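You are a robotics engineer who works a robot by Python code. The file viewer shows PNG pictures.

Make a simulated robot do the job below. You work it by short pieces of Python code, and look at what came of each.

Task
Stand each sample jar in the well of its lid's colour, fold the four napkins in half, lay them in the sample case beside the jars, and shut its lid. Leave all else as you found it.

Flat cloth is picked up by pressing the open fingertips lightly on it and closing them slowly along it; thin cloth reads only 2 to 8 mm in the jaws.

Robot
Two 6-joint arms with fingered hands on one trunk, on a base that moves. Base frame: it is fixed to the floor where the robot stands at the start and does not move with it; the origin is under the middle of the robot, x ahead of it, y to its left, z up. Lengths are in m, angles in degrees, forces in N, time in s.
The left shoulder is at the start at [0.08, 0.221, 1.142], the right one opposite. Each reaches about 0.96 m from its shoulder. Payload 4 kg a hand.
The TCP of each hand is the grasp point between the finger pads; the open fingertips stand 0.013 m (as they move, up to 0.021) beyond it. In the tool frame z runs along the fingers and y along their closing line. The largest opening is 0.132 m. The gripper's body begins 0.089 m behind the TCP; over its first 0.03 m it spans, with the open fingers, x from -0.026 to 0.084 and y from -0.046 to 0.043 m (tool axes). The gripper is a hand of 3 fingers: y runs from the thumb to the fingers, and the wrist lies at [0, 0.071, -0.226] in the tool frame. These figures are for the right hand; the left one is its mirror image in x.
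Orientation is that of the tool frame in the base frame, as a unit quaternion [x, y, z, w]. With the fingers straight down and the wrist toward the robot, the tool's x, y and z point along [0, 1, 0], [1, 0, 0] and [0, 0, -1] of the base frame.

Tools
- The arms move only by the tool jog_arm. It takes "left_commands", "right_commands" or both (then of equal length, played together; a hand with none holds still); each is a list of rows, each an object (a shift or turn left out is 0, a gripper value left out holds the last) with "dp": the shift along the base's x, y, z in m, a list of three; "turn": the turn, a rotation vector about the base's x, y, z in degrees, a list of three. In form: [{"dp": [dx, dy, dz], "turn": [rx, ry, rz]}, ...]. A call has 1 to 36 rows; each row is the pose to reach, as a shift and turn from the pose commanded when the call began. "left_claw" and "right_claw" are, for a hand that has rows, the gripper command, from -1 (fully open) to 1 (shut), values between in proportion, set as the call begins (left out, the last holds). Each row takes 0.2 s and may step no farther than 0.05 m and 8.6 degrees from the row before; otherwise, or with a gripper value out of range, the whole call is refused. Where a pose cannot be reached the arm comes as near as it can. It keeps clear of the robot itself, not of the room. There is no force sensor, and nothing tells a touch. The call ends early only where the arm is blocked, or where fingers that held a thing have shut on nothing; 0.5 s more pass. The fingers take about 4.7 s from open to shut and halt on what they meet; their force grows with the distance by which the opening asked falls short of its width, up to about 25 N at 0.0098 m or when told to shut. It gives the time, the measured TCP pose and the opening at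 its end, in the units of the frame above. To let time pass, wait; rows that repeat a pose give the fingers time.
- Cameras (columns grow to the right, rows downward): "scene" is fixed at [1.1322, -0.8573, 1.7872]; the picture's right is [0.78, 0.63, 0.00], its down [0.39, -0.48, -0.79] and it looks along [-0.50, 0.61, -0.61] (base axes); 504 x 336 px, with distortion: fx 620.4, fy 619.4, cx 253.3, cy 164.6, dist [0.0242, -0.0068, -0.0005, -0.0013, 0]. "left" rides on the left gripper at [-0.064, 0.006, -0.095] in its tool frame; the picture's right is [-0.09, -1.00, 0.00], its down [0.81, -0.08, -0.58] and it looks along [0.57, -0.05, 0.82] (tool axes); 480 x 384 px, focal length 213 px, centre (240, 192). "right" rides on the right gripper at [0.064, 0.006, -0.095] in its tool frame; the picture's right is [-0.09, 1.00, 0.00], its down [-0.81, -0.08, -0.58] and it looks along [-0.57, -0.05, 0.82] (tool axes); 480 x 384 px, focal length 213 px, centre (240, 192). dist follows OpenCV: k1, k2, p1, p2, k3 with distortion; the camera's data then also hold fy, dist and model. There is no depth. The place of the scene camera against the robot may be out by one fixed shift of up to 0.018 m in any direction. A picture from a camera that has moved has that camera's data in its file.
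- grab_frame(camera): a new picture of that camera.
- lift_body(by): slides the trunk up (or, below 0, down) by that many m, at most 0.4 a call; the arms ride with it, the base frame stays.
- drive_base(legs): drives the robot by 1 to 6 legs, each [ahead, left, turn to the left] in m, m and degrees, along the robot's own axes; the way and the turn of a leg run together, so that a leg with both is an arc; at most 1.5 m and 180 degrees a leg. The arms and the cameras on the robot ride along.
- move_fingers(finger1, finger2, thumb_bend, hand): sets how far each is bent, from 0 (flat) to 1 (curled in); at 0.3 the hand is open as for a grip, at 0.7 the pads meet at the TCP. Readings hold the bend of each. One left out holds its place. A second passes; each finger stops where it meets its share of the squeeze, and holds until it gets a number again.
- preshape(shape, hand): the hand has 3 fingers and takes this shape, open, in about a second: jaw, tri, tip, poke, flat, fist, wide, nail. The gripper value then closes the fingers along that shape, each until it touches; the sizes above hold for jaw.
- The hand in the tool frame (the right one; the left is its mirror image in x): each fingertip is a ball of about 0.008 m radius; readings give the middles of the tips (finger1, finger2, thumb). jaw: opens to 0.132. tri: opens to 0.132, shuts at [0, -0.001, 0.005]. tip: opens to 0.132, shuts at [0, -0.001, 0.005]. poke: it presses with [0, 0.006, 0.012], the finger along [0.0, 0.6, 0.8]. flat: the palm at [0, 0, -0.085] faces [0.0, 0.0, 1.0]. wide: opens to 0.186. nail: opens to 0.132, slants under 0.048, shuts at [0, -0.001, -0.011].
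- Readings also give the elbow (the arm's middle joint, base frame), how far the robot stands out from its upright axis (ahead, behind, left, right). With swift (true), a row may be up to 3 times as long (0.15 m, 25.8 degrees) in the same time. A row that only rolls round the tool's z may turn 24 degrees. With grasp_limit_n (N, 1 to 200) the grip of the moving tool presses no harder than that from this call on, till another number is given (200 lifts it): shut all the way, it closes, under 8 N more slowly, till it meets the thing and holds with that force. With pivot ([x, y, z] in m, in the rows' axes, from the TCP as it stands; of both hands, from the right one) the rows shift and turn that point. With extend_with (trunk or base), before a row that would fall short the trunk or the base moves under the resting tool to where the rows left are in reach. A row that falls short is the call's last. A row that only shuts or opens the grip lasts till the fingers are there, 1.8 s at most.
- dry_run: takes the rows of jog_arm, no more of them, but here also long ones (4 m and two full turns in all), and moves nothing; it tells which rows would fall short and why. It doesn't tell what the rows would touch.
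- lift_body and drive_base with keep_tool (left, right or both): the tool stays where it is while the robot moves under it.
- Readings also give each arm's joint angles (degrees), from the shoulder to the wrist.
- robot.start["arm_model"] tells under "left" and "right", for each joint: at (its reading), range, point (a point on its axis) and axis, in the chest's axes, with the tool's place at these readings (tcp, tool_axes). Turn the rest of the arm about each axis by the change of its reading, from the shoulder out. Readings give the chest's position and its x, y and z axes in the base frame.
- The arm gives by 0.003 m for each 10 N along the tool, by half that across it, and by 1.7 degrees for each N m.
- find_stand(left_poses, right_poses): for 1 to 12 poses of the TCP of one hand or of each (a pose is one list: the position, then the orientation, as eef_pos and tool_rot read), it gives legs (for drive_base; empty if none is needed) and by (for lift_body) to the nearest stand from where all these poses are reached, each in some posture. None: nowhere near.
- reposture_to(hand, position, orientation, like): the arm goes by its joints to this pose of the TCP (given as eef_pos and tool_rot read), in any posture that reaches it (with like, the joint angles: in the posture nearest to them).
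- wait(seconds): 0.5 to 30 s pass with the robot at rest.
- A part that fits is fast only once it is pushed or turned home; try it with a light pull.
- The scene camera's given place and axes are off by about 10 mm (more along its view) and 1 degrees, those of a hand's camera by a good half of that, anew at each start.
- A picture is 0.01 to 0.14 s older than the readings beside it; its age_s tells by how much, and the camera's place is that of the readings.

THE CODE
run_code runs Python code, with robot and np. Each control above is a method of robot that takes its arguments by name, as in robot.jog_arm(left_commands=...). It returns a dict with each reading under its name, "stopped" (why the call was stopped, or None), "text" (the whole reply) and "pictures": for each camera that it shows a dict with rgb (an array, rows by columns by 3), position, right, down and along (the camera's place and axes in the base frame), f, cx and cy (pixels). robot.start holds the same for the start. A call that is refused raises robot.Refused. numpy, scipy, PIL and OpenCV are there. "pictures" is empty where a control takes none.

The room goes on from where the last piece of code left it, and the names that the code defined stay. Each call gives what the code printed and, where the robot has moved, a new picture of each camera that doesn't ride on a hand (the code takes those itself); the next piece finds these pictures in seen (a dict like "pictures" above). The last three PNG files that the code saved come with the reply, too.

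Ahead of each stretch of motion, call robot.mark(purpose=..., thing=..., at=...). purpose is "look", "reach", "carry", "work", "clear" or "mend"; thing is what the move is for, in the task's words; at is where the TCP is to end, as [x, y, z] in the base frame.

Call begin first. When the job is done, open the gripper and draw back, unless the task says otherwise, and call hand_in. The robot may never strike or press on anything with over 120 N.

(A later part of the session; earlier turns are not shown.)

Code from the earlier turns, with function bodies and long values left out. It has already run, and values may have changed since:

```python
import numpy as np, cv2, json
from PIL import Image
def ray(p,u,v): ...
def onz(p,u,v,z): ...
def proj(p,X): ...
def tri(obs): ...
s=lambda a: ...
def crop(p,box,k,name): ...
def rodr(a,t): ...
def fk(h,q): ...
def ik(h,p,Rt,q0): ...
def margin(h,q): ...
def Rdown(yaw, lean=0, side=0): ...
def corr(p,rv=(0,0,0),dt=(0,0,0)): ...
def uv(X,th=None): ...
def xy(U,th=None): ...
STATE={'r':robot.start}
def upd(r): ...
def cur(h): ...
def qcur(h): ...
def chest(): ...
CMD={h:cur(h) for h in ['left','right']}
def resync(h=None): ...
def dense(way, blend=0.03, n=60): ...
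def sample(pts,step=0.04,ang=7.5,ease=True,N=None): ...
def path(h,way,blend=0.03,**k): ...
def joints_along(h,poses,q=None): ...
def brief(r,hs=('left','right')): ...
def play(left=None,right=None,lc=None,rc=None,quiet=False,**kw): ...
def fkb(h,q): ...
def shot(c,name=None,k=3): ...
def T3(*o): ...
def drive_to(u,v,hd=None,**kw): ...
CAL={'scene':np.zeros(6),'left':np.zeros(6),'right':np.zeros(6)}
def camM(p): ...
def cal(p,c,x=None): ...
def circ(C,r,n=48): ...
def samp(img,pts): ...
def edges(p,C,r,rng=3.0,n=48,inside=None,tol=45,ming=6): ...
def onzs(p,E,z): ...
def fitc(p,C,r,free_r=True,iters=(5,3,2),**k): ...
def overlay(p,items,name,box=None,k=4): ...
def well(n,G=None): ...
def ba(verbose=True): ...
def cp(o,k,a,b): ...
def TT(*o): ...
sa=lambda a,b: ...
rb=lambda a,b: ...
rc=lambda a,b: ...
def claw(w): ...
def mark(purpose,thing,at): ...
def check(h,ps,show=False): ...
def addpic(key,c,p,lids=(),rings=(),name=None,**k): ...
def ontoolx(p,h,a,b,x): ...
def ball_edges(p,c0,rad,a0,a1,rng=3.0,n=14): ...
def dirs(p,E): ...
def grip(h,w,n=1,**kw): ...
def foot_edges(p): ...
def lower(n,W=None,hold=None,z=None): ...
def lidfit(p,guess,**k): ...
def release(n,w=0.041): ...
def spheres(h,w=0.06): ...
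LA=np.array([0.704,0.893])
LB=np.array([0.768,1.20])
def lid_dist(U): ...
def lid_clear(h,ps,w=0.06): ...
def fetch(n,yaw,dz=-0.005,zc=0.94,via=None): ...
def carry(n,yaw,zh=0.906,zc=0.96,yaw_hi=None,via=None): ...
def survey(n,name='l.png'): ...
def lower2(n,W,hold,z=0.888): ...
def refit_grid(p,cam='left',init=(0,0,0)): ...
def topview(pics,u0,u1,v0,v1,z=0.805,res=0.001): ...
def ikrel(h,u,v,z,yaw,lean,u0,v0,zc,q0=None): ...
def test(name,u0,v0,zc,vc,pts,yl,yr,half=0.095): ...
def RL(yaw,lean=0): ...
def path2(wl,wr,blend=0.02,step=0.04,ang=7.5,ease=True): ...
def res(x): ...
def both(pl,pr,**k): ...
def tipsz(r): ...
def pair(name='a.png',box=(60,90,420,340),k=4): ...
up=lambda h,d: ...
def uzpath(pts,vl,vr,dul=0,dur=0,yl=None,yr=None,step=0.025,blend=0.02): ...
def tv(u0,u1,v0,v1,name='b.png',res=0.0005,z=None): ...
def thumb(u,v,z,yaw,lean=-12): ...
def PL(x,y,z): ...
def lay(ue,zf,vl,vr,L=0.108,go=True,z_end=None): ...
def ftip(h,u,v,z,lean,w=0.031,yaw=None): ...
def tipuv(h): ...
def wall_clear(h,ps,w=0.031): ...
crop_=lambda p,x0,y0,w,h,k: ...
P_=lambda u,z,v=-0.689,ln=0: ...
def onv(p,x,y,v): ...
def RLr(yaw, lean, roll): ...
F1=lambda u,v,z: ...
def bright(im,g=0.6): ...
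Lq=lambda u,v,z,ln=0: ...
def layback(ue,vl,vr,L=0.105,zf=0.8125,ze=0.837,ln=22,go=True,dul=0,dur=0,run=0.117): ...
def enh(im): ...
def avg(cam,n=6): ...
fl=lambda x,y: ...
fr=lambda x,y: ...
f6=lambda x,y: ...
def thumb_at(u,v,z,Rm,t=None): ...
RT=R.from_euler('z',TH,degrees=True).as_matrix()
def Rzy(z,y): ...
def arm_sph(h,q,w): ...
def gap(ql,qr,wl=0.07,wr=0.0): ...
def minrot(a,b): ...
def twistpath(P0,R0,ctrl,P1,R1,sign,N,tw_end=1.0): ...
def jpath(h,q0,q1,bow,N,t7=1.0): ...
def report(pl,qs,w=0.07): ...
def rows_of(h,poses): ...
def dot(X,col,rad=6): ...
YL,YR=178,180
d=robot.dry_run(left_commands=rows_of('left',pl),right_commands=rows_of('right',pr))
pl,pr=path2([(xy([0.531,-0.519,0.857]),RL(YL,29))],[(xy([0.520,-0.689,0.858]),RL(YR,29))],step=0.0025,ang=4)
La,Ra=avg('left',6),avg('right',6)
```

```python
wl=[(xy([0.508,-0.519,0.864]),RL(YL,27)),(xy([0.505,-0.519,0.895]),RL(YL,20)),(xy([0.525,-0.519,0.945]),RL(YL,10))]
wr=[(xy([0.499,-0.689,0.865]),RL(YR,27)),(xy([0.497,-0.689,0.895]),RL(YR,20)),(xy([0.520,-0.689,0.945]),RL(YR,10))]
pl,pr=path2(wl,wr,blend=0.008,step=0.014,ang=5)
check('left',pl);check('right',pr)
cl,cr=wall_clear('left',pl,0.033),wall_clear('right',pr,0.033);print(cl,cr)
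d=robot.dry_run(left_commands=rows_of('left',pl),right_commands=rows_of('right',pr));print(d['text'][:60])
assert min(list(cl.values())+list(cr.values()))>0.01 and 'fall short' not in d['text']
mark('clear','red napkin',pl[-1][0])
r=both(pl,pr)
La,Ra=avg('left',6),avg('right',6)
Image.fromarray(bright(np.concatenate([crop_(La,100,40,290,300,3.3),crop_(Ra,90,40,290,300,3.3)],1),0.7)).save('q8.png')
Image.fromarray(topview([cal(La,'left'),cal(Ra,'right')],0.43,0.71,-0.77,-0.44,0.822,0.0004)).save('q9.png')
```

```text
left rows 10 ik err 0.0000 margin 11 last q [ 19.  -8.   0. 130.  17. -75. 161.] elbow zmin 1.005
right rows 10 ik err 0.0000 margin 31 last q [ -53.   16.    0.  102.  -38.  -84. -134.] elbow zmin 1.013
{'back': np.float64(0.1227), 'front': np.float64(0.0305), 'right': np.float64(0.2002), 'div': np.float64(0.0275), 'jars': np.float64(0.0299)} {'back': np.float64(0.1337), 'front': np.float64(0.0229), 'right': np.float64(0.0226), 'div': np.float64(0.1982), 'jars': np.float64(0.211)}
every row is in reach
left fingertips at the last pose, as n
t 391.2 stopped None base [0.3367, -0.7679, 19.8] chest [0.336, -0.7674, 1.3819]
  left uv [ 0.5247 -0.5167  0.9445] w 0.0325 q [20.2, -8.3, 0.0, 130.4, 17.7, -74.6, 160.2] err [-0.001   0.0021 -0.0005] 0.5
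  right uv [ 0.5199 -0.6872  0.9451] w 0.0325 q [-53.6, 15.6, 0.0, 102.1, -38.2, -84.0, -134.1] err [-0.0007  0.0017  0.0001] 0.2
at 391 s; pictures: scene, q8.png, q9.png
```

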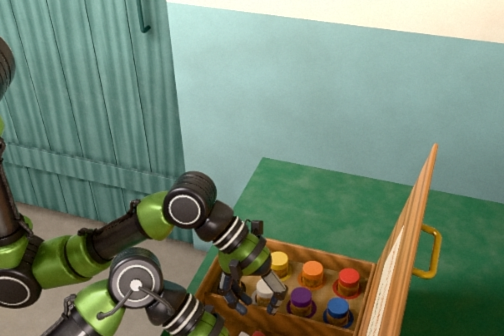

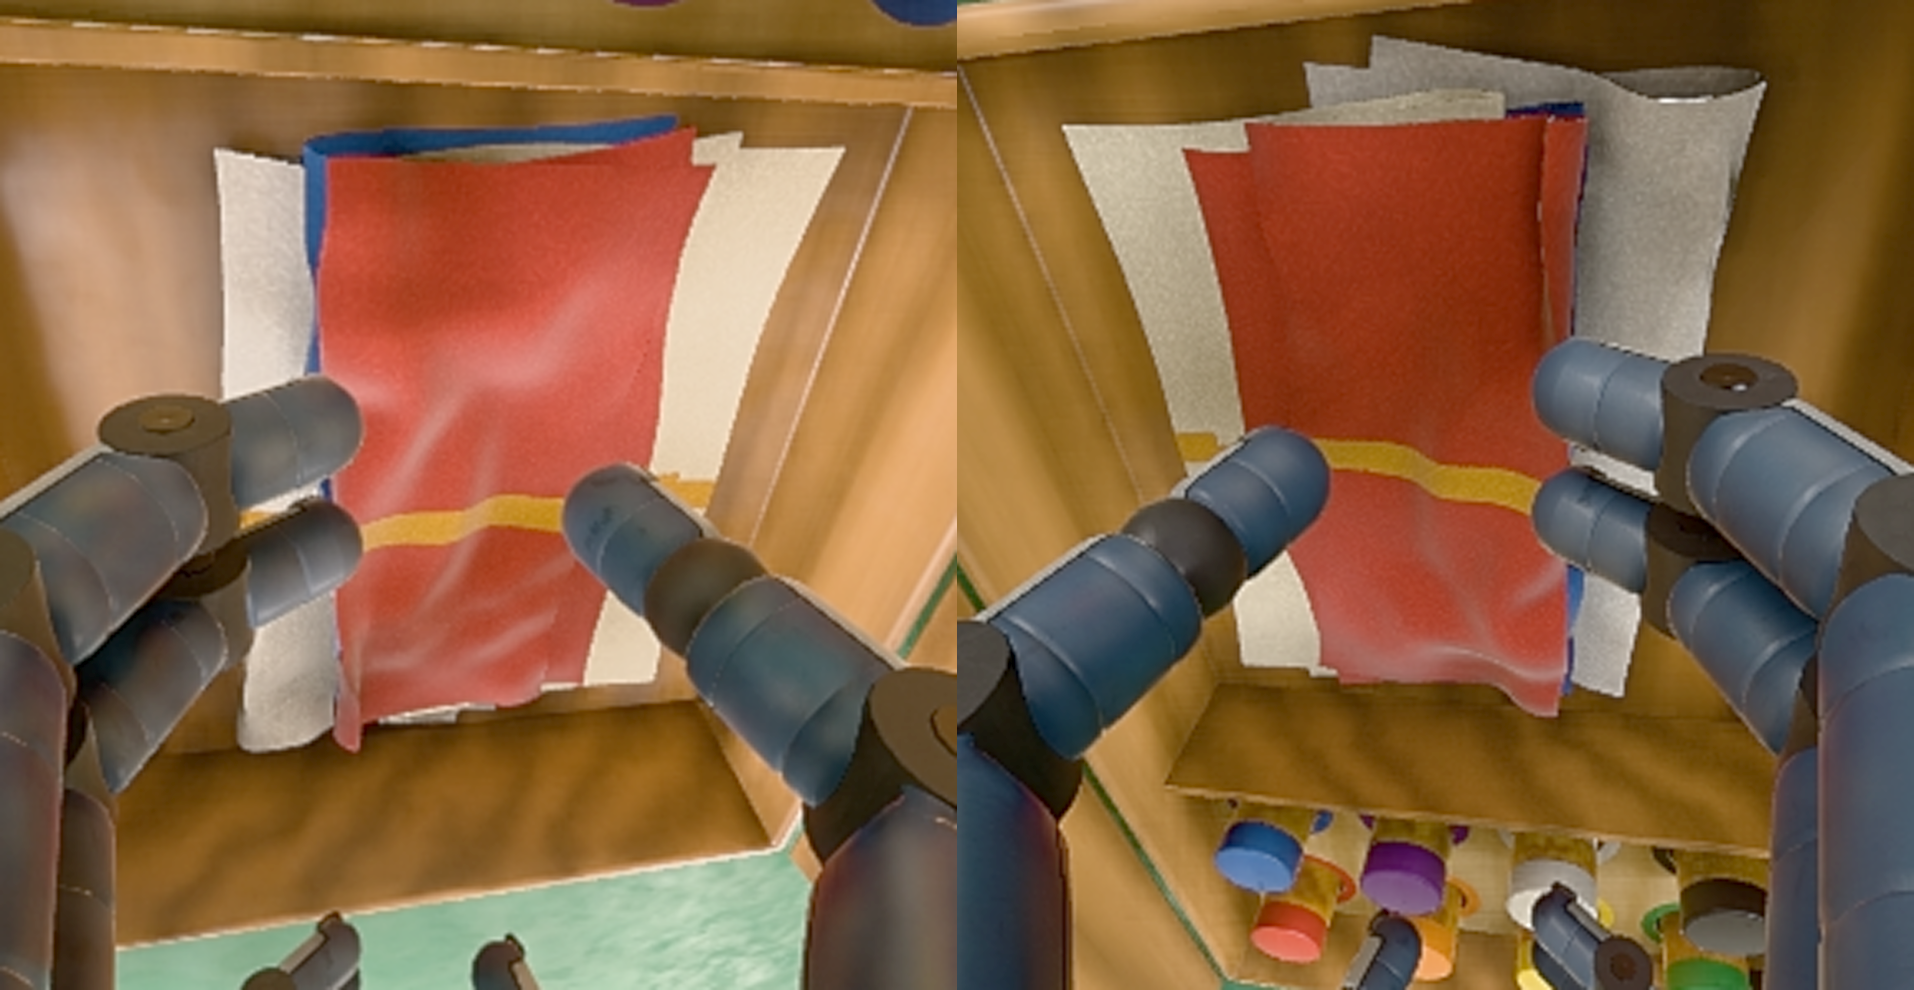

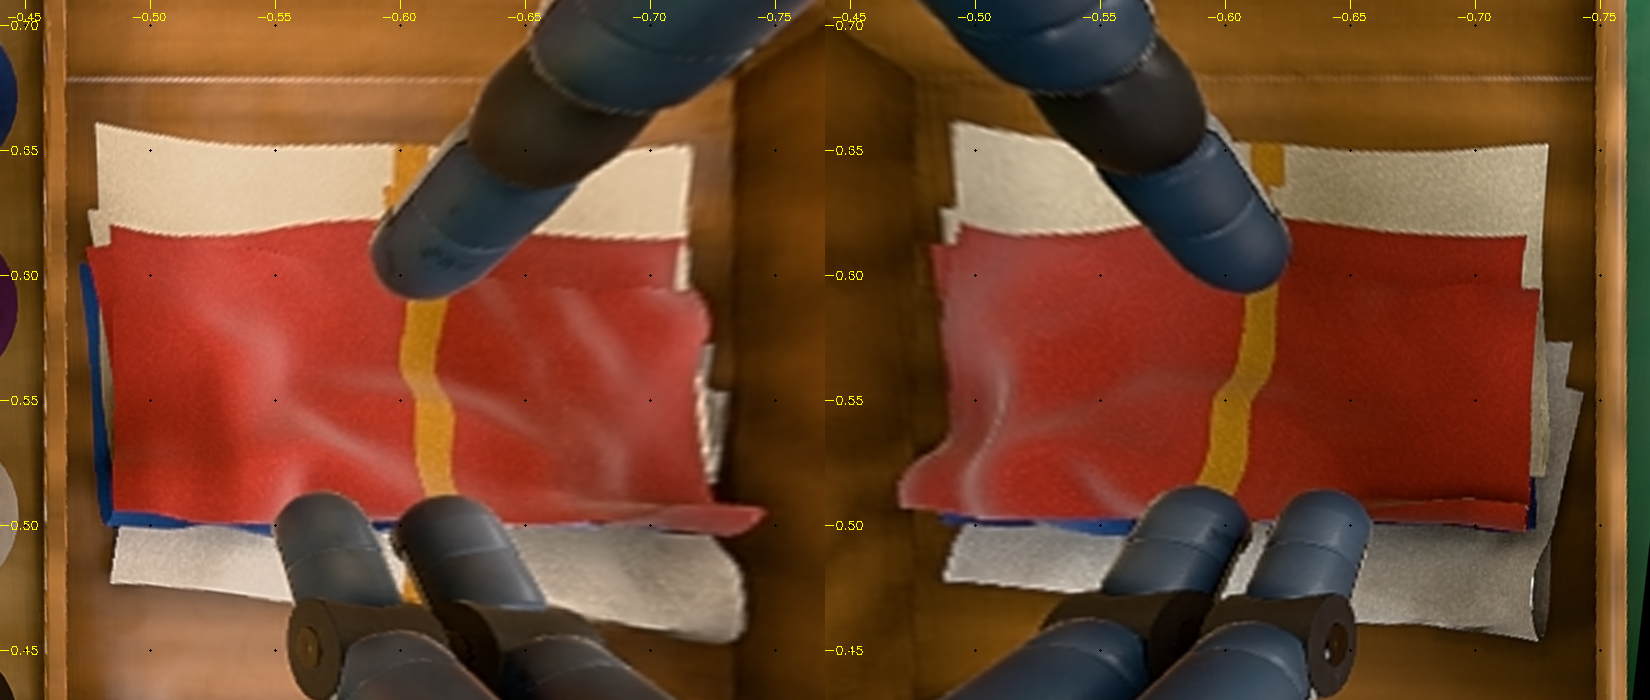

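```python
S=avg('scene',8)
Image.fromarray(crop_(S,340,130,130,206,6)).save('r1.png')
print(CAL.keys(),{k:np.round(v,4) for k,v in CAL.items()})
print(uv(S['position']),uv(cal(S,'scene')['position']) if 'scene' in CAL else None)
La,Ra=avg('left',4),avg('right',4)
Image.fromarray(bright(np.concatenate([cv2.resize(p['rgb'],None,fx=2.0,fy=2.0,interpolation=cv2.INTER_CUBIC) for p in (La,Ra)],1),0.8)).save('r2.png')
```

```text
dict_keys(['scene', 'left', 'right']) {'scene': array([ 0.0098, -0.0124,  0.0152, -0.0075, -0.007 ,  0.0082]), 'left': array([ 0.0119, -0.0094, -0.0061,  0.0006, -0.0017,  0.0004]), 'right': array([-0.002 ,  0.0068,  0.0048,  0.0028,  0.0023,  0.0019])}
[ 0.7811 -1.1861  1.7872] [ 0.7704 -1.1785  1.7877]
at 391 s; pictures: r1.png, r2.png
```

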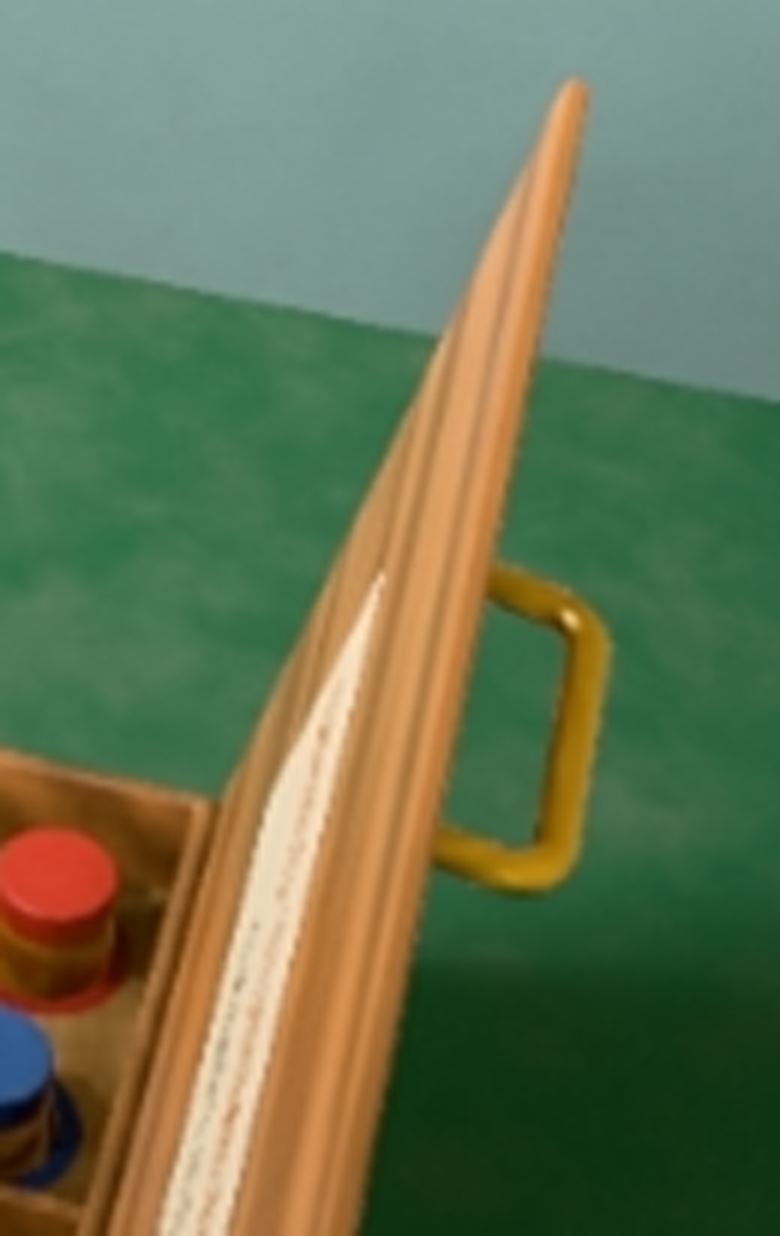

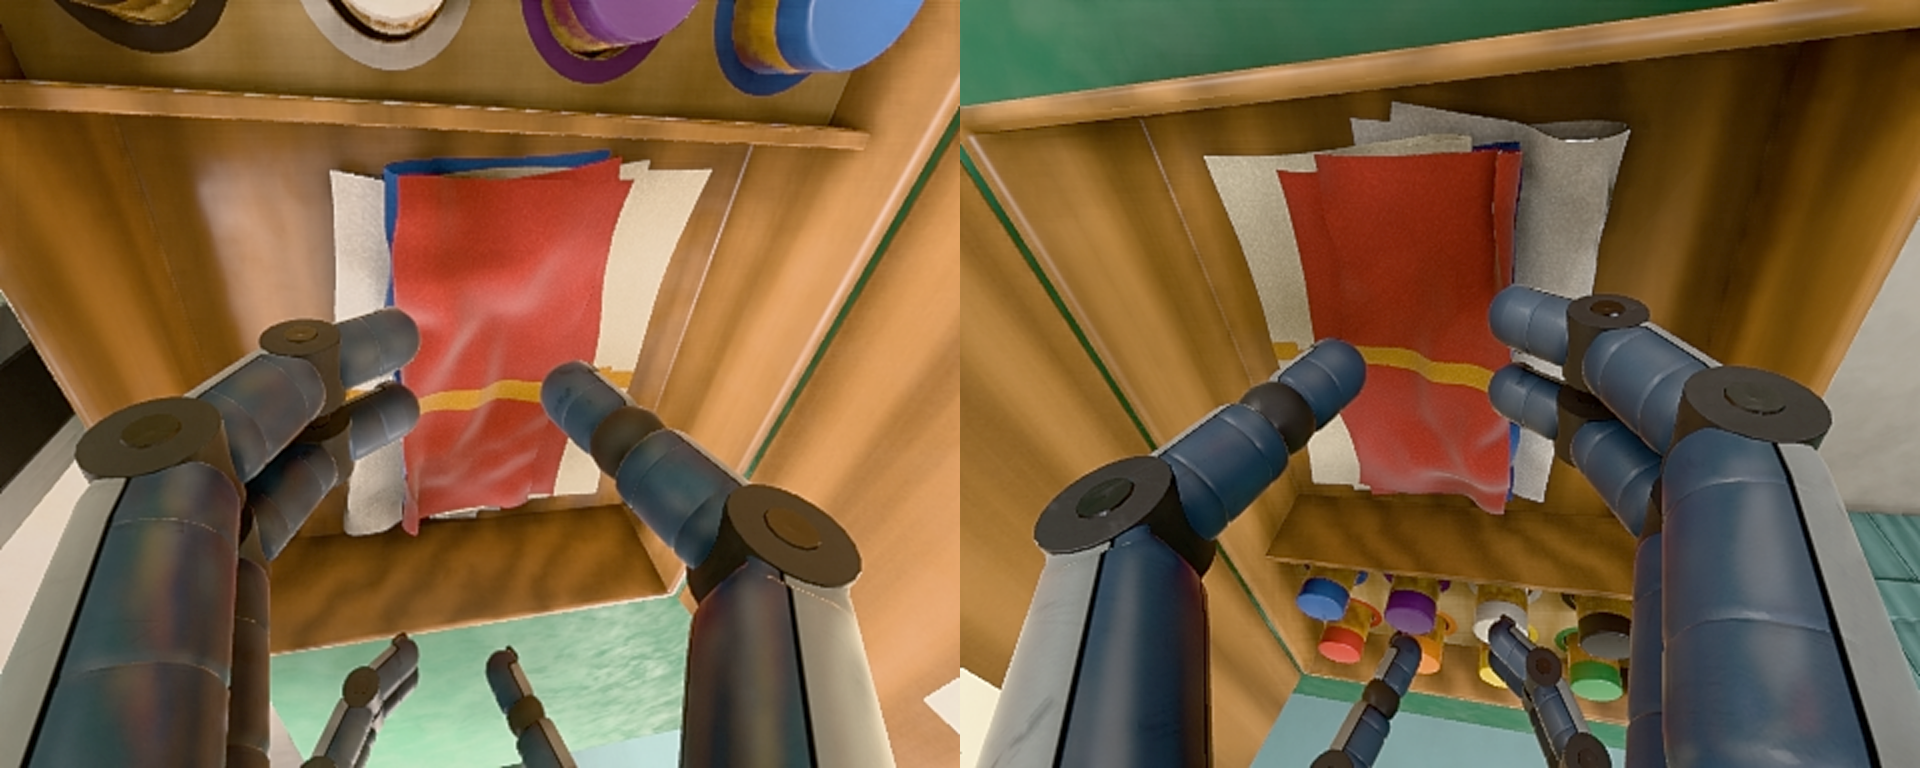

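```python
Sc=cal(S,'scene');fs=lambda x,y:(340+x/6-0.42,130+y/6-0.42)
print('LA,LB',LA,LB)
print('top-left corner',onv(Sc,*fs(573,85),-0.297),'hinge left',onv(Sc,*fs(218,805),-0.297))
for hh in (0.035,0.04,0.045,0.05,0.055,0.06):
    print(hh,onv(Sc,*fs(592,612),-0.526+hh),onv(Sc,*fs(552,882),-0.526-hh),'post at lid edge',onv(Sc,*fs(492,582),-0.526+hh),onv(Sc,*fs(438,848),-0.526-hh))
for px in ((575,120),(490,500),(400,900),(335,1200)):
    print(px,[np.round(onz(Sc,*fs(*px),z)@RT,3) for z in (1.195,1.205)])
```

```text
LA,LB [0.7   0.893] [0.764 1.2  ]
top-left corner [ 0.7611 -0.297   1.1929] hinge left [ 0.6942 -0.297   0.8886]
0.035 [ 0.7899 -0.491   1.1777] [ 0.7919 -0.561   1.1582] post at lid edge [ 0.7665 -0.491   1.1804] [ 0.7665 -0.561   1.1605]
0.04 [ 0.7901 -0.486   1.1733] [ 0.7917 -0.566   1.1633] post at lid edge [ 0.7665 -0.486   1.176 ] [ 0.7665 -0.566   1.1656]
0.045 [ 0.7902 -0.481   1.1689] [ 0.7916 -0.571   1.1684] post at lid edge [ 0.7664 -0.481   1.1716] [ 0.7665 -0.571   1.1707]
0.05 [ 0.7904 -0.476   1.1644] [ 0.7914 -0.576   1.1735] post at lid edge [ 0.7664 -0.476   1.1672] [ 0.7666 -0.576   1.1757]
0.055 [ 0.7905 -0.471   1.16  ] [ 0.7912 -0.581   1.1786] post at lid edge [ 0.7664 -0.471   1.1628] [ 0.7666 -0.581   1.1808]
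0.06 [ 0.7906 -0.466   1.1555] [ 0.791  -0.586   1.1837] post at lid edge [ 0.7664 -0.466   1.1583] [ 0.7666 -0.586   1.1859]
(575, 120) [array([ 0.764, -0.317,  1.195]), array([ 0.764, -0.331,  1.205])]
(490, 500) [array([ 0.762, -0.479,  1.195]), array([ 0.763, -0.491,  1.205])]
(400, 900) [array([ 0.761, -0.612,  1.195]), array([ 0.761, -0.622,  1.205])]
(335, 1200) [array([ 0.761, -0.694,  1.195]), array([ 0.761, -0.702,  1.205])]
at 391 s; pictures: none, as the robot has not moved
```

```python
c,A=chest();b0=uv([*STATE['r']['robot x, y, heading'][:2],0]);print(b0,uv(c),STATE['r']['trunk travel left (down, up)'])
HG=np.array([0.697,0.897]);BAR=np.array([0.791,1.169]);rb=np.linalg.norm(BAR-HG);a0=np.degrees(np.arctan2(*(BAR-HG)));print(rb,a0)
def bar(th): a=np.radians(a0-th);return np.array([HG[0]+rb*np.sin(a),-0.526,HG[1]+rb*np.cos(a)])
print(bar(102))
def tryarc(h,yaw,ub,vb,dz,leans,q0):
    sh=xy([ub-b0[0],vb-b0[1],dz]);q=np.array(q0,float);out=[]
    for th,ln in zip((0,35,70,102),leans):
        Rm_=RL(yaw,ln);q,e=ik(h,A.T@(xy(bar(th))-Rm_[:,2]*0.003-c-sh),A.T@Rm_,q);out.append((np.round(q).astype(int).tolist(),round(e,3)))
    print(h,yaw,ub,vb,dz,out)
for dz in (0.1,0.2):
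    for ub in (0.06,0.12):
        tryarc('left',180,ub,b0[1],dz,(-27,-15,-5,0),[8,50,0,40,0,-100,165])
        tryarc('left',180,ub,-0.92,dz,(-27,-15,-5,0),[8,50,0,40,0,-100,165])
        tryarc('right',180,ub,-0.55,dz,(-27,-15,-5,0),[-20,50,0,40,0,-100,-160])
        tryarc('left',0,ub,b0[1],dz,(-22,-15,-5,0),[8,50,0,40,0,-100,0])
```

```text
[ 0.0611 -0.8362  0.    ] [ 0.0606 -0.8355  1.3819] [-0.635, 0.205]
0.28778464170278445 19.064547431332294
[ 0.4114 -0.526   0.9324]
left 180 0.06 -0.8362471705136945 0.1 [([7, 67, 0, 35, 2, -89, 172], np.float64(0.003)), ([11, 31, 0, 107, 5, -114, 172], np.float64(0.001)), ([17, -2, 0, 135, 10, -99, 167], np.float64(0.0)), ([24, -24, 0, 127, 16, -66, 155], np.float64(0.0))]
left 180 0.06 -0.92 0.1 [([14, 78, 0, 12, 3, -77, 166], np.float64(0.0)), ([20, 80, 0, 2, 8, -88, 161], np.float64(0.136)), ([32, 66, 0, 2, 20, -88, 147], np.float64(0.227)), ([46, 50, 0, 2, 39, -77, 118], np.float64(0.215))]
right 180 0.06 -0.55 0.1 [([-19, 78, 0, 12, -4, -75, -160], np.float64(0.013)), ([-27, 81, 0, 2, -11, -86, -154], np.float64(0.118)), ([-41, 68, 0, 2, -25, -88, -137], np.float64(0.201)), ([-54, 52, 0, 2, -41, -78, -110], np.float64(0.187))]
left 0 0.06 -0.8362471705136945 0.1 [([6, 80, 0, 2, -9, -115, -11], np.float64(0.105)), ([10, 74, 0, 2, -13, -115, -22], np.float64(0.178)), ([15, 60, 0, 2, -12, -115, -26], np.float64(0.218)), ([15, 48, 0, 2, -10, -115, -16], np.float64(0.161))]
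left 180 0.12 -0.8362471705136945 0.1 [([8, 52, 0, 64, 2, -104, 172], np.float64(0.002)), ([12, 22, 0, 121, 6, -115, 172], np.float64(0.017)), ([21, -11, 0, 144, 12, -100, 164], np.float64(0.0)), ([32, -33, 0, 132, 22, -65, 145], np.float64(0.0))]
left 180 0.12 -0.92 0.1 [([15, 56, 0, 58, 3, -101, 166], np.float64(0.0)), ([23, 26, 0, 115, 11, -115, 164], np.float64(0.013)), ([37, -4, 0, 137, 21, -103, 153], np.float64(0.0)), ([50, -24, 0, 126, 30, -76, 130], np.float64(0.0))]
right 180 0.12 -0.55 0.1 [([-21, 60, 0, 48, -5, -97, -160], np.float64(0.0)), ([-31, 30, 0, 108, -14, -115, -158], np.float64(0.005)), ([-47, 3, 0, 130, -26, -105, -146], np.float64(0.0)), ([-59, -14, 0, 119, -34, -83, -123], np.float64(0.0))]
left 0 0.12 -0.8362471705136945 0.1 [([7, 78, 0, 2, -10, -115, -14], np.float64(0.119)), ([12, 71, 0, 2, -16, -115, -30], np.float64(0.221)), ([19, 56, 0, 2, -15, -115, -34], np.float64(0.255)), ([19, 43, 0, 2, -12, -115, -20], np.float64(0.19))]
left 180 0.06 -0.8362471705136945 0.2 [([7, 70, 0, 12, 2, -69, 172], np.float64(0.002)), ([11, 71, 0, 2, 5, -78, 169], np.float64(0.135)), ([18, 56, 0, 2, 14, -73, 157], np.float64(0.218)), ([34, 39, 0, 2, 42, -57, 119], np.float64(0.195))]
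left 180 0.06 -0.92 0.2 [([14, 70, 0, 12, 3, -67, 165], np.float64(0.012)), ([20, 72, 0, 2, 9, -77, 159], np.float64(0.122)), ([33, 58, 0, 2, 23, -75, 141], np.float64(0.198)), ([48, 41, 0, 2, 48, -63, 103], np.float64(0.17))]
right 180 0.06 -0.55 0.2 [([-19, 70, 0, 12, -5, -65, -159], np.float64(0.024)), ([-27, 73, 0, 2, -12, -75, -151], np.float64(0.104)), ([-42, 60, 0, 2, -27, -76, -130], np.float64(0.174)), ([-56, 44, 0, 2, -48, -64, -96], np.float64(0.144))]
left 0 0.06 -0.8362471705136945 0.2 [([6, 74, 0, 2, -8, -115, -8], np.float64(0.087)), ([9, 67, 0, 2, -10, -115, -14], np.float64(0.116)), ([13, 54, 0, 2, -10, -115, -16], np.float64(0.149)), ([14, 42, 0, 2, -9, -108, -12], np.float64(0.111))]
left 180 0.12 -0.8362471705136945 0.2 [([8, 47, 0, 57, 2, -92, 172], np.float64(0.001)), ([12, 15, 0, 114, 5, -104, 170], np.float64(0.0)), ([21, -19, 0, 132, 12, -80, 160], np.float64(0.0)), ([32, -32, 0, 114, 26, -50, 137], np.float64(0.0))]
left 180 0.12 -0.92 0.2 [([15, 51, 0, 50, 3, -88, 165], np.float64(0.0)), ([23, 18, 0, 109, 10, -104, 161], np.float64(0.0)), ([37, -12, 0, 126, 20, -85, 146], np.float64(0.0)), ([50, -23, 0, 109, 34, -62, 120], np.float64(0.0))]
right 180 0.12 -0.55 0.2 [([-21, 58, 0, 37, -5, -83, -159], np.float64(0.0)), ([-31, 22, 0, 102, -13, -103, -155], np.float64(0.0)), ([-47, -5, 0, 119, -25, -89, -138], np.float64(0.0)), ([-59, -14, 0, 103, -36, -70, -113], np.float64(0.0))]
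left 0 0.12 -0.8362471705136945 0.2 [([7, 72, 0, 2, -8, -115, -10], np.float64(0.076)), ([11, 64, 0, 2, -11, -115, -18], np.float64(0.157)), ([16, 50, 0, 2, -12, -115, -20], np.float64(0.183)), ([17, 39, 0, 2, -11, -109, -13], np.float64(0.136))]
at 391 s; pictures: none, as the robot has not moved
```

```python
def simpath(h,poses,sh,q):
    o=[]
    for p,Rm_ in poses:
        q,e=ik(h,A.T@(p-c-sh),A.T@Rm_,q);o.append((q,e))
    return o
leanf=lambda th:np.interp(th,[0,15,35,70,102],[-28,-18,-5,2,5])
for dz,ub,vb,yaw in ((0.13,b0[0],b0[1],176),(0.13,0.10,-0.87,179),(0.16,0.10,-0.87,179)):
    sh=xy([ub-b0[0],vb-b0[1],dz]);Rh=RL(yaw,-28)
    way=[(CMD['left'][0]+sh,CMD['left'][1]),(xy([0.63,-0.522,1.20]),RL(yaw,10)),(xy([0.74,-0.526,1.26]),RL(yaw,-5)),(xy(bar(0))-0.045*Rh[:,2],Rh),(xy(bar(0))-0.003*Rh[:,2],Rh)]
    ps=sample(dense(way,0.03),0.03,6)+[(xy(bar(th))-0.003*RL(yaw,leanf(th))[:,2],RL(yaw,leanf(th))) for th in range(5,103,6)]
    o=simpath('left',ps,sh,qcur('left'));Q=np.array([q for q,e in o])
    print(dz,ub,vb,'err %.4f'%max(e for q,e in o),'min',np.round(Q.min(0)),'max',np.round(Q.max(0)))
```

```text
0.13 0.06105710284512378 -0.8362471705136945 err 0.0000 min [   7.  -27.    0.   20.    4. -105.  143.] max [ 27.  74.   0. 135.  25. -58. 170.]
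0.13 0.1 -0.87 err 0.0000 min [  10.  -30.    0.   48.    3. -108.  132.] max [ 40.  60.   0. 138.  32. -62. 170.]
0.16 0.1 -0.87 err 0.0000 min [  10.  -29.    0.   46.    3. -104.  129.] max [ 40.  59.   0. 135.  33. -58. 170.]
at 391 s; pictures: none, as the robot has not moved
```

```python
mark('reach','sample case lid',xy(bar(0)))
r=upd(robot.lift_body(by=0.13));resync();brief(r)
yawL=177;Rh=RL(yawL,-28)
wl=[(xy([0.63,-0.522,1.205]),RL(yawL,10)),(xy([0.745,-0.526,1.262]),RL(yawL,-7)),(xy(bar(0))-0.048*Rh[:,2],Rh)]
wr=[(xy([0.47,-0.82,1.07]),RL(180,12)),(xy([0.45,-0.91,1.02]),RL(180,15))]
pl,pr=path2(wl,wr,blend=0.035,step=0.035,ang=6)
check('left',pl);check('right',pr)
print('lid',lid_clear('left',pl,0.033),lid_clear('right',pr,0.033))
d=robot.dry_run(left_commands=rows_of('left',pl),right_commands=rows_of('right',pr));print(d['text'][:300])
```

```text
t 393.5 stopped None base [0.3367, -0.7679, 19.8] chest [0.3364, -0.767, 1.5121]
  left uv [ 0.5258 -0.5166  1.074 ] w 0.0325 q [20.2, -8.3, 0.0, 130.2, 17.7, -74.5, 160.2] err [0. 0. 0.] 0.0
  right uv [ 0.5207 -0.6868  1.0742] w 0.0325 q [-53.6, 15.6, 0.0, 101.9, -38.3, -83.9, -134.0] err [0. 0. 0.] 0.0
left rows 14 ik err 0.0054 margin 1 last q [  7.  79.   0.  12.   3. -78. 170.] elbow zmin 1.135
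right rows 14 ik err 0.0000 margin 18 last q [ -38.  -21.    0.  129.  -34.  -64. -139.] elbow zmin 1.136
lid 0.01982626225503608 0.17396645009386208
left hand would fall short: row 14 (row 14: the arm is stretched; short by 0.004 m and 1.0 degrees; no clear posture reaches the last pose from here; it does with the base 0.1 m ahead and 0.0 to the left; it does with the tool turned by [4.0, -14.0, 0.0] degrees about the base axes; with extend_with
at 394 s; pictures: scene
```

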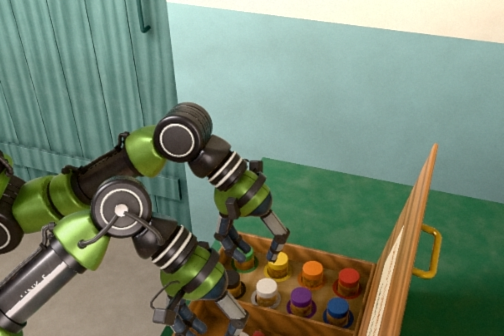

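```python
r=drive_to(0.103,-0.862)
yawL=179;Rh=RL(yawL,-28)
wl=[(xy([0.64,-0.530,1.205]),RL(yawL,10)),(xy([0.745,-0.526,1.262]),RL(yawL,-7)),(xy(bar(0))-0.048*Rh[:,2],Rh)]
wr=[(xy([0.52,-0.84,1.07]),RL(180,12)),(xy([0.48,-0.92,1.02]),RL(180,15))]
pl,pr=path2(wl,wr,blend=0.035,step=0.035,ang=6)
check('left',pl);check('right',pr)
cl=min(lid_clear('left',pl,0.033),lid_clear('right',pr,0.033));print('lid',cl)
d=robot.dry_run(left_commands=rows_of('left',pl),right_commands=rows_of('right',pr));print(d['text'][:200])
if 'fall short' not in d['text'] and cl>0.012:
    mark('reach','sample case lid',pl[-1][0])
    r=both(pl,pr,lc=claw(0.022),rc=claw(0.08))
    La,Ra,S=avg('left',6),avg('right',4),avg('scene',6)
    Image.fromarray(bright(np.concatenate([cv2.resize(p['rgb'],None,fx=2.0,fy=2.0,interpolation=cv2.INTER_CUBIC) for p in (La,Ra)],1),0.8)).save('r3.png')
    Image.fromarray(crop_(S,350,90,154,220,5)).save('r4.png')
```

```text
leg [0.04192122299575648, -0.025788107380502828, -0.09639880184546357]
t 395.3 stopped None base [0.3852, -0.7878, 19.7] chest [0.3839, -0.7777, 1.5121]
  left uv [ 0.5661 -0.5427  1.0749] w 0.0325 q [20.0, -8.2, 0.0, 130.4, 17.3, -75.1, 160.4] err [0. 0. 0.] 0.0
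  right uv [ 0.5614 -0.7126  1.0754] w 0.0325 q [-53.7, 15.6, 0.0, 102.1, -38.3, -84.0, -134.0] err [0. 0. 0.] 0.0
base uv [ 0.1001 -0.8712  0.    ] [[0.942, 0.3357, -0.0009], [-0.3357, 0.942, -0.0013], [0.0004, 0.0015, 1.0]]
left rows 13 ik err 0.0000 margin 1 last q [ 10.  63.   0.  45.   3. -96. 170.] elbow zmin 1.135
right rows 13 ik err 0.0000 margin 18 last q [ -43.  -21.    0.  129.  -37.  -67. -135.] elbow zmin 1.136
lid 0.019899458760821498
every row is in reach
left fingertips at the last pose, as now bent (base frame): [[0.918, -0.221, 1.218], [0.925, -0.243, 1.218], [0.963, -0.218, 1.196]]
right fingertips at the last pose, as now ben
t 398.6 stopped None base [0.3849, -0.7878, 19.7] chest [0.3863, -0.778, 1.5121]
  left uv [ 0.8147 -0.5269  1.211 ] w 0.0239 q [9.6, 62.0, 0.0, 47.0, 2.7, -97.3, 170.0] err [ 0.0013 -0.0004 -0.0004] 0.2
  right uv [ 0.4808 -0.9206  1.02  ] w 0.0794 q [-43.5, -21.4, 0.0, 129.7, -37.6, -67.5, -134.8] err [ 0.0009 -0.0003  0.    ] 0.2
at 399 s; pictures: scene, r3.png, r4.png
```

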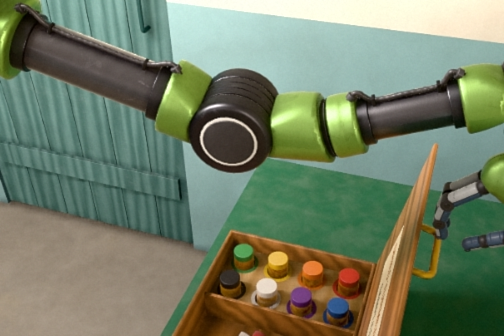

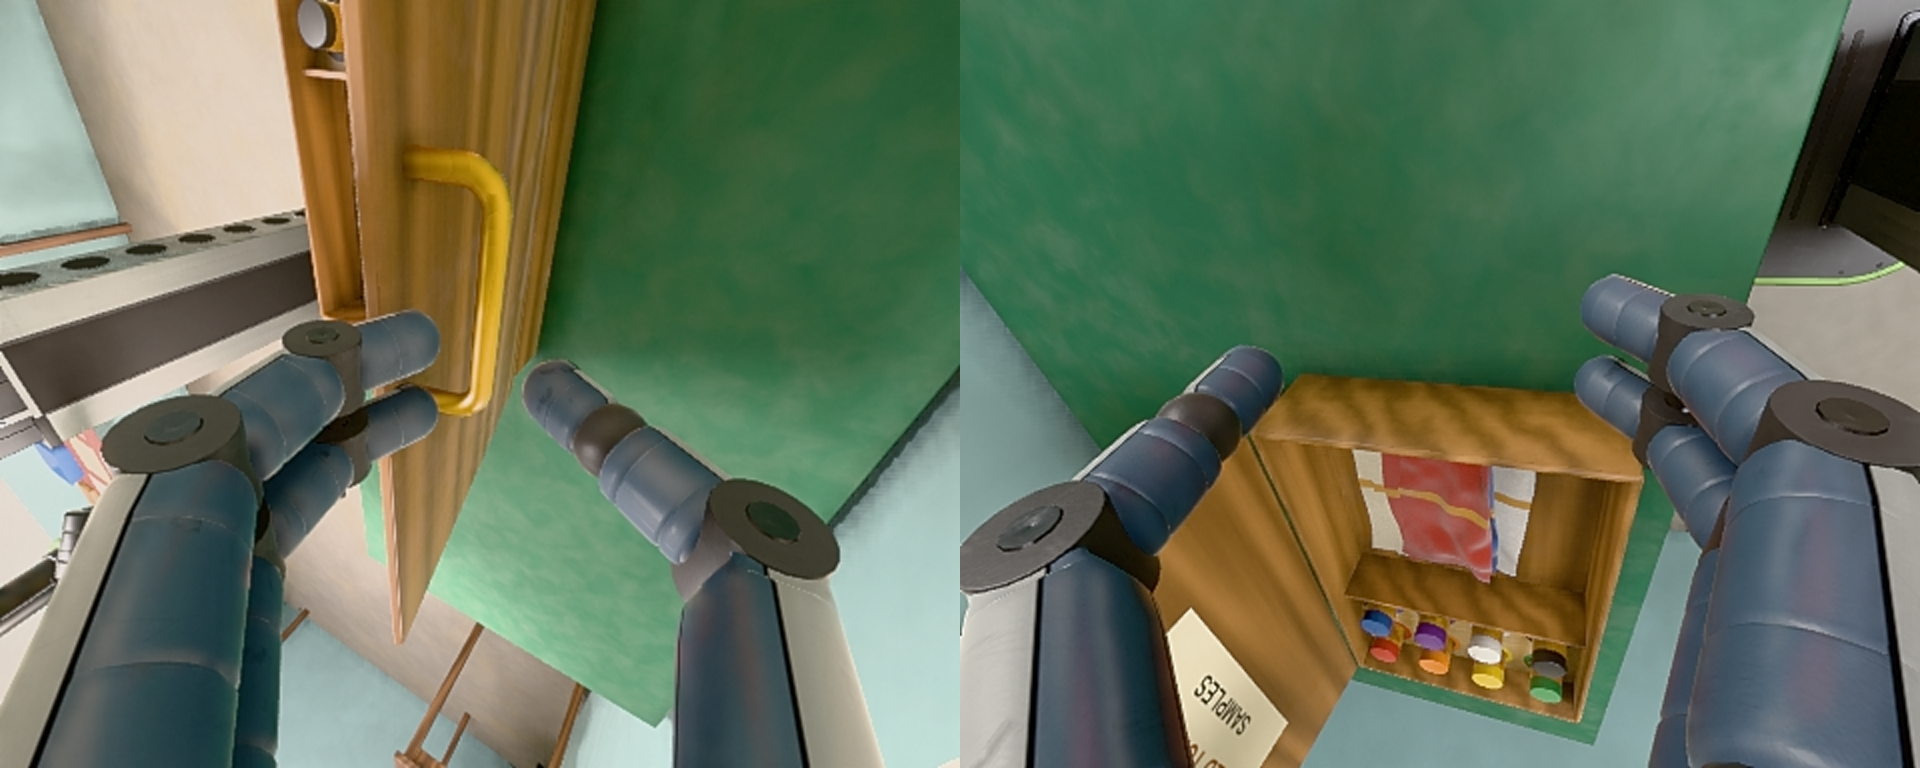

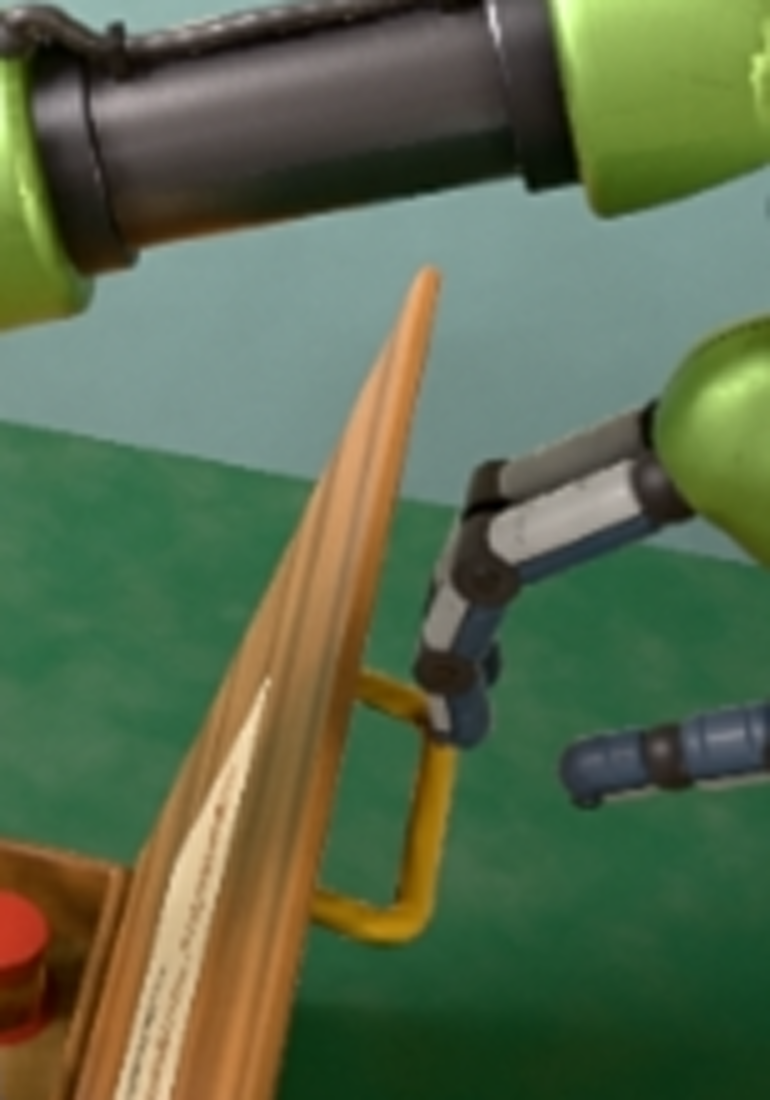

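```python
Lc,Sc=cal(La,'left'),cal(S,'scene')
im=crop_(La,160,50,130,190,7);Image.fromarray(im).save('r5.png')
# centre line of the bar from its colour
hsv=cv2.cvtColor(La['rgb'],cv2.COLOR_RGB2HSV).astype(int)
def centres(p,rows,x0,x1):
    g=p['rgb'].astype(float);o=[]
    for y in rows:
        row=g[y,x0:x1];m=(row[:,2]/(row[:,0]+1)<0.2)&(row[:,1]/(row[:,0]+1)>0.6)&(row[:,1]/(row[:,0]+1)<1.0)
        xs=np.where(m)[0]
        if len(xs):o.append((x0+(xs.min()+xs.max())/2,y,xs.max()-xs.min()+1))
    return o
cL=centres(La,range(110,190,12),232,262);cS=centres(S,range(245,270,6),425,446);print(cL,cS)
def plane(p,a,b):
    o,d1=ray(p,*a[:2]);_,d2=ray(p,*b[:2]);n=np.cross(d1,d2);n/=np.linalg.norm(n);return n@RT,uv(o)
def line_at(P1,P2,v):
    M=np.array([P1[0],P2[0],[0,1,0]]);return np.linalg.solve(M,[P1[0]@P1[1],P2[0]@P2[1],v])
PL_,PS_=plane(Lc,cL[0],cL[-1]),plane(Sc,cS[0],cS[-1])
print([line_at(PL_,PS_,v) for v in (-0.50,-0.526,-0.55)])
print('left post root',TT((Lc,(205,81.5)),(Sc,(421.5,227))))
print('lid right top corner',onv(Lc,199.5,321,-0.757))
print('hand',tipuv('left'))
for t in tipuv('left'): print(proj(Sc,np.array([xy(t)]))[0],(proj(Sc,np.array([xy(t)]))[0]-[350,90]+0.5)*5)
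```

```text
[(np.float64(243.0), 110, np.int64(23)), (np.float64(248.0), 122, np.int64(15)), (np.float64(246.5), 134, np.int64(14)), (np.float64(244.0), 146, np.int64(11)), (np.float64(251.0), 158, np.int64(21)), (np.float64(248.5), 170, np.int64(26)), (np.float64(246.5), 182, np.int64(24))] [(np.float64(436.0), 245, np.int64(5)), (np.float64(435.0), 251, np.int64(5)), (np.float64(434.0), 257, np.int64(5)), (np.float64(433.0), 263, np.int64(5)), (np.float64(431.5), 269, np.int64(6))]
[array([ 0.7904, -0.5   ,  1.167 ]), array([ 0.7903, -0.526 ,  1.1596]), array([ 0.7903, -0.55  ,  1.1527])]
left post root (array([ 0.7657, -0.4828,  1.1732]), array([0.001, 0.001]))
lid right top corner [ 0.7652 -0.757   1.1941]
hand [[ 0.7961 -0.5142  1.2155]
 [ 0.7957 -0.539   1.2152]
 [ 0.8307 -0.5273  1.1986]]
[445.5137 223.3757] [480.0687 669.3786]
[443.1569 235.6324] [468.2847 730.6621]
[469.2317 244.7333] [598.6587 776.1666]
at 399 s; pictures: r5.png
```

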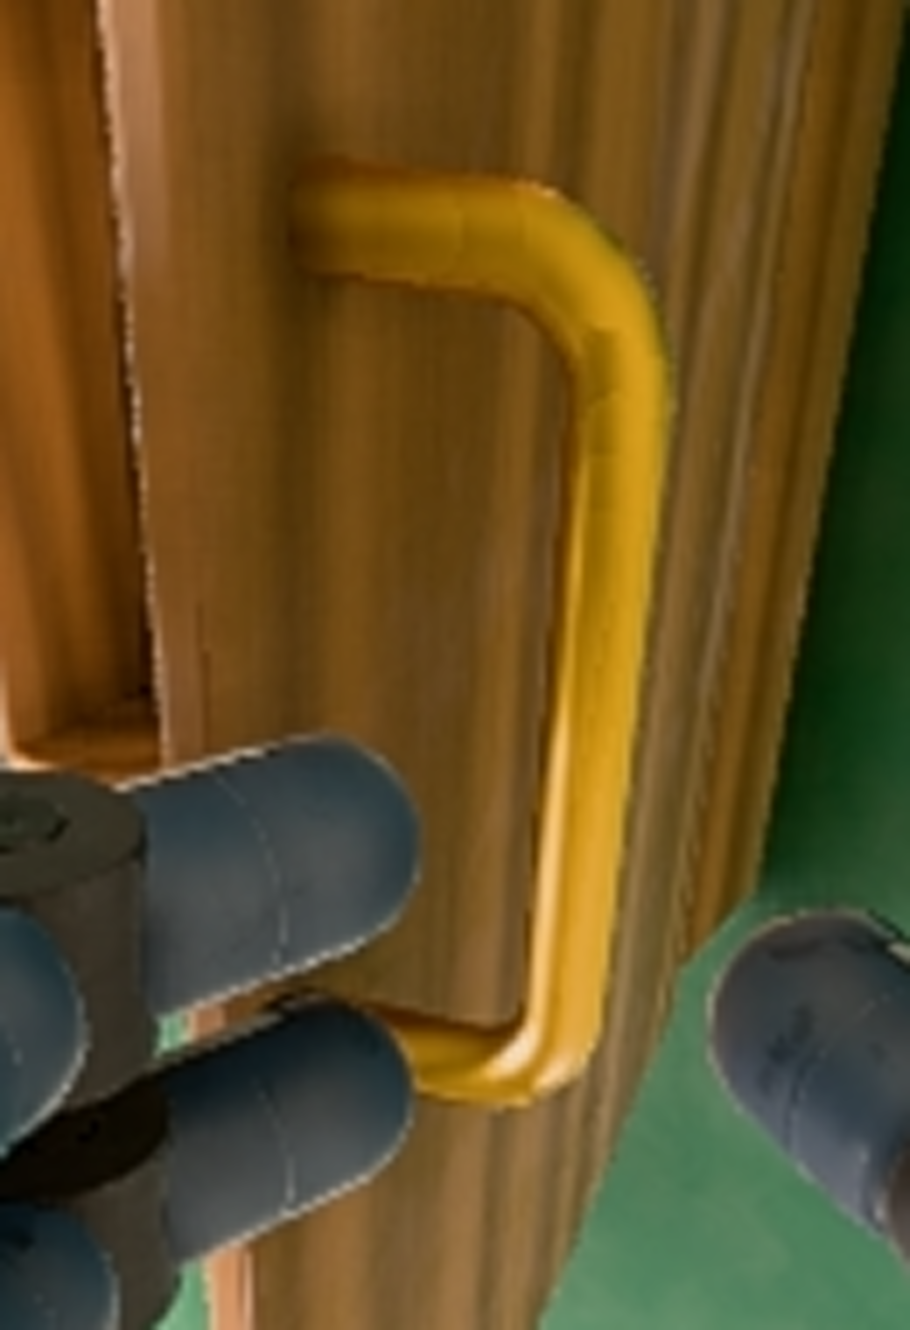

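```python
f7=lambda x,y:(160+x/7-0.43,50+y/7-0.43)
dS=np.array([1.6,1.6])
PL_=plane(Lc,f7(615,440),f7(566,1000));PS_=plane(Sc,np.array(cS[0][:2])+dS,np.array(cS[-1][:2])+dS)
print([line_at(PL_,PS_,v) for v in (-0.50,-0.526,-0.55)])
print('left post root',TT((Lc,f7(300,218)),(Sc,np.array((421.5,227))+dS)))
print('left bend',TT((Lc,f7(585,280)),(Sc,np.array(fs(582,625))+dS)),'right bend',TT((Lc,f7(548,1065)),(Sc,np.array(fs(548,868))+dS)))
# lid's top edge (outer corner and inner corner) from its image direction: it runs along v
for px in ((105,100),(158,700),(165,100),(205,700)):
    print(px,[np.round(onz(Lc,*f7(*px),z)@RT,4) for z in (1.19,1.195)])
```

```text
[array([ 0.793 , -0.5   ,  1.1665]), array([ 0.7927, -0.526 ,  1.1657]), array([ 0.7924, -0.55  ,  1.1649])]
left post root (array([ 0.7665, -0.4834,  1.1734]), array([0.0033, 0.0033]))
left bend (array([ 0.7899, -0.4849,  1.1662]), array([0.0014, 0.0014])) right bend (array([ 0.7925, -0.569 ,  1.1681]), array([0.0001, 0.0001]))
(105, 100) [array([ 0.7562, -0.4733,  1.19  ]), array([ 0.7609, -0.4728,  1.195 ])]
(158, 700) [array([ 0.7565, -0.5249,  1.19  ]), array([ 0.7611, -0.5219,  1.195 ])]
(165, 100) [array([ 0.7624, -0.4727,  1.19  ]), array([ 0.7668, -0.4722,  1.195 ])]
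(205, 700) [array([ 0.7625, -0.5232,  1.19  ]), array([ 0.7669, -0.5203,  1.195 ])]
at 399 s; pictures: none, as the robot has not moved
```

```python
BAR=np.array([0.7925,1.1665]);rb=np.linalg.norm(BAR-HG);a0=np.degrees(np.arctan2(*(BAR-HG)))
tgt=xy(bar(0))-0.0015*Rh[:,1]-xy([0.001,0,0])
pl=path('left',[(tgt-0.022*Rh[:,2]-0.001*Rh[:,1],Rh),(tgt,Rh)],blend=0.008,step=0.012);check('left',pl)
mark('reach','sample case lid',tgt)
r=play(left=pl,lc=claw(0.019))
La,S=avg('left',4),avg('scene',4)
Image.fromarray(np.concatenate([crop_(La,140,80,200,200,5),crop_(S,385,195,100,100,10)],1)).save('r6.png')
```

```text
left rows 6 ik err 0.0000 margin 2 last q [ 10.  55.   0.  53.   3. -96. 170.] elbow zmin 1.329
t 400.3 stopped None base [0.385, -0.7878, 19.7] chest [0.3861, -0.7789, 1.5122]
  left uv [ 0.7953 -0.5271  1.1682] w 0.0192 q [9.9, 55.5, 0.0, 52.7, 2.7, -96.8, 169.7] err [ 0.0027 -0.0002  0.0024] 0.4
at 400 s; pictures: scene, r6.png
```

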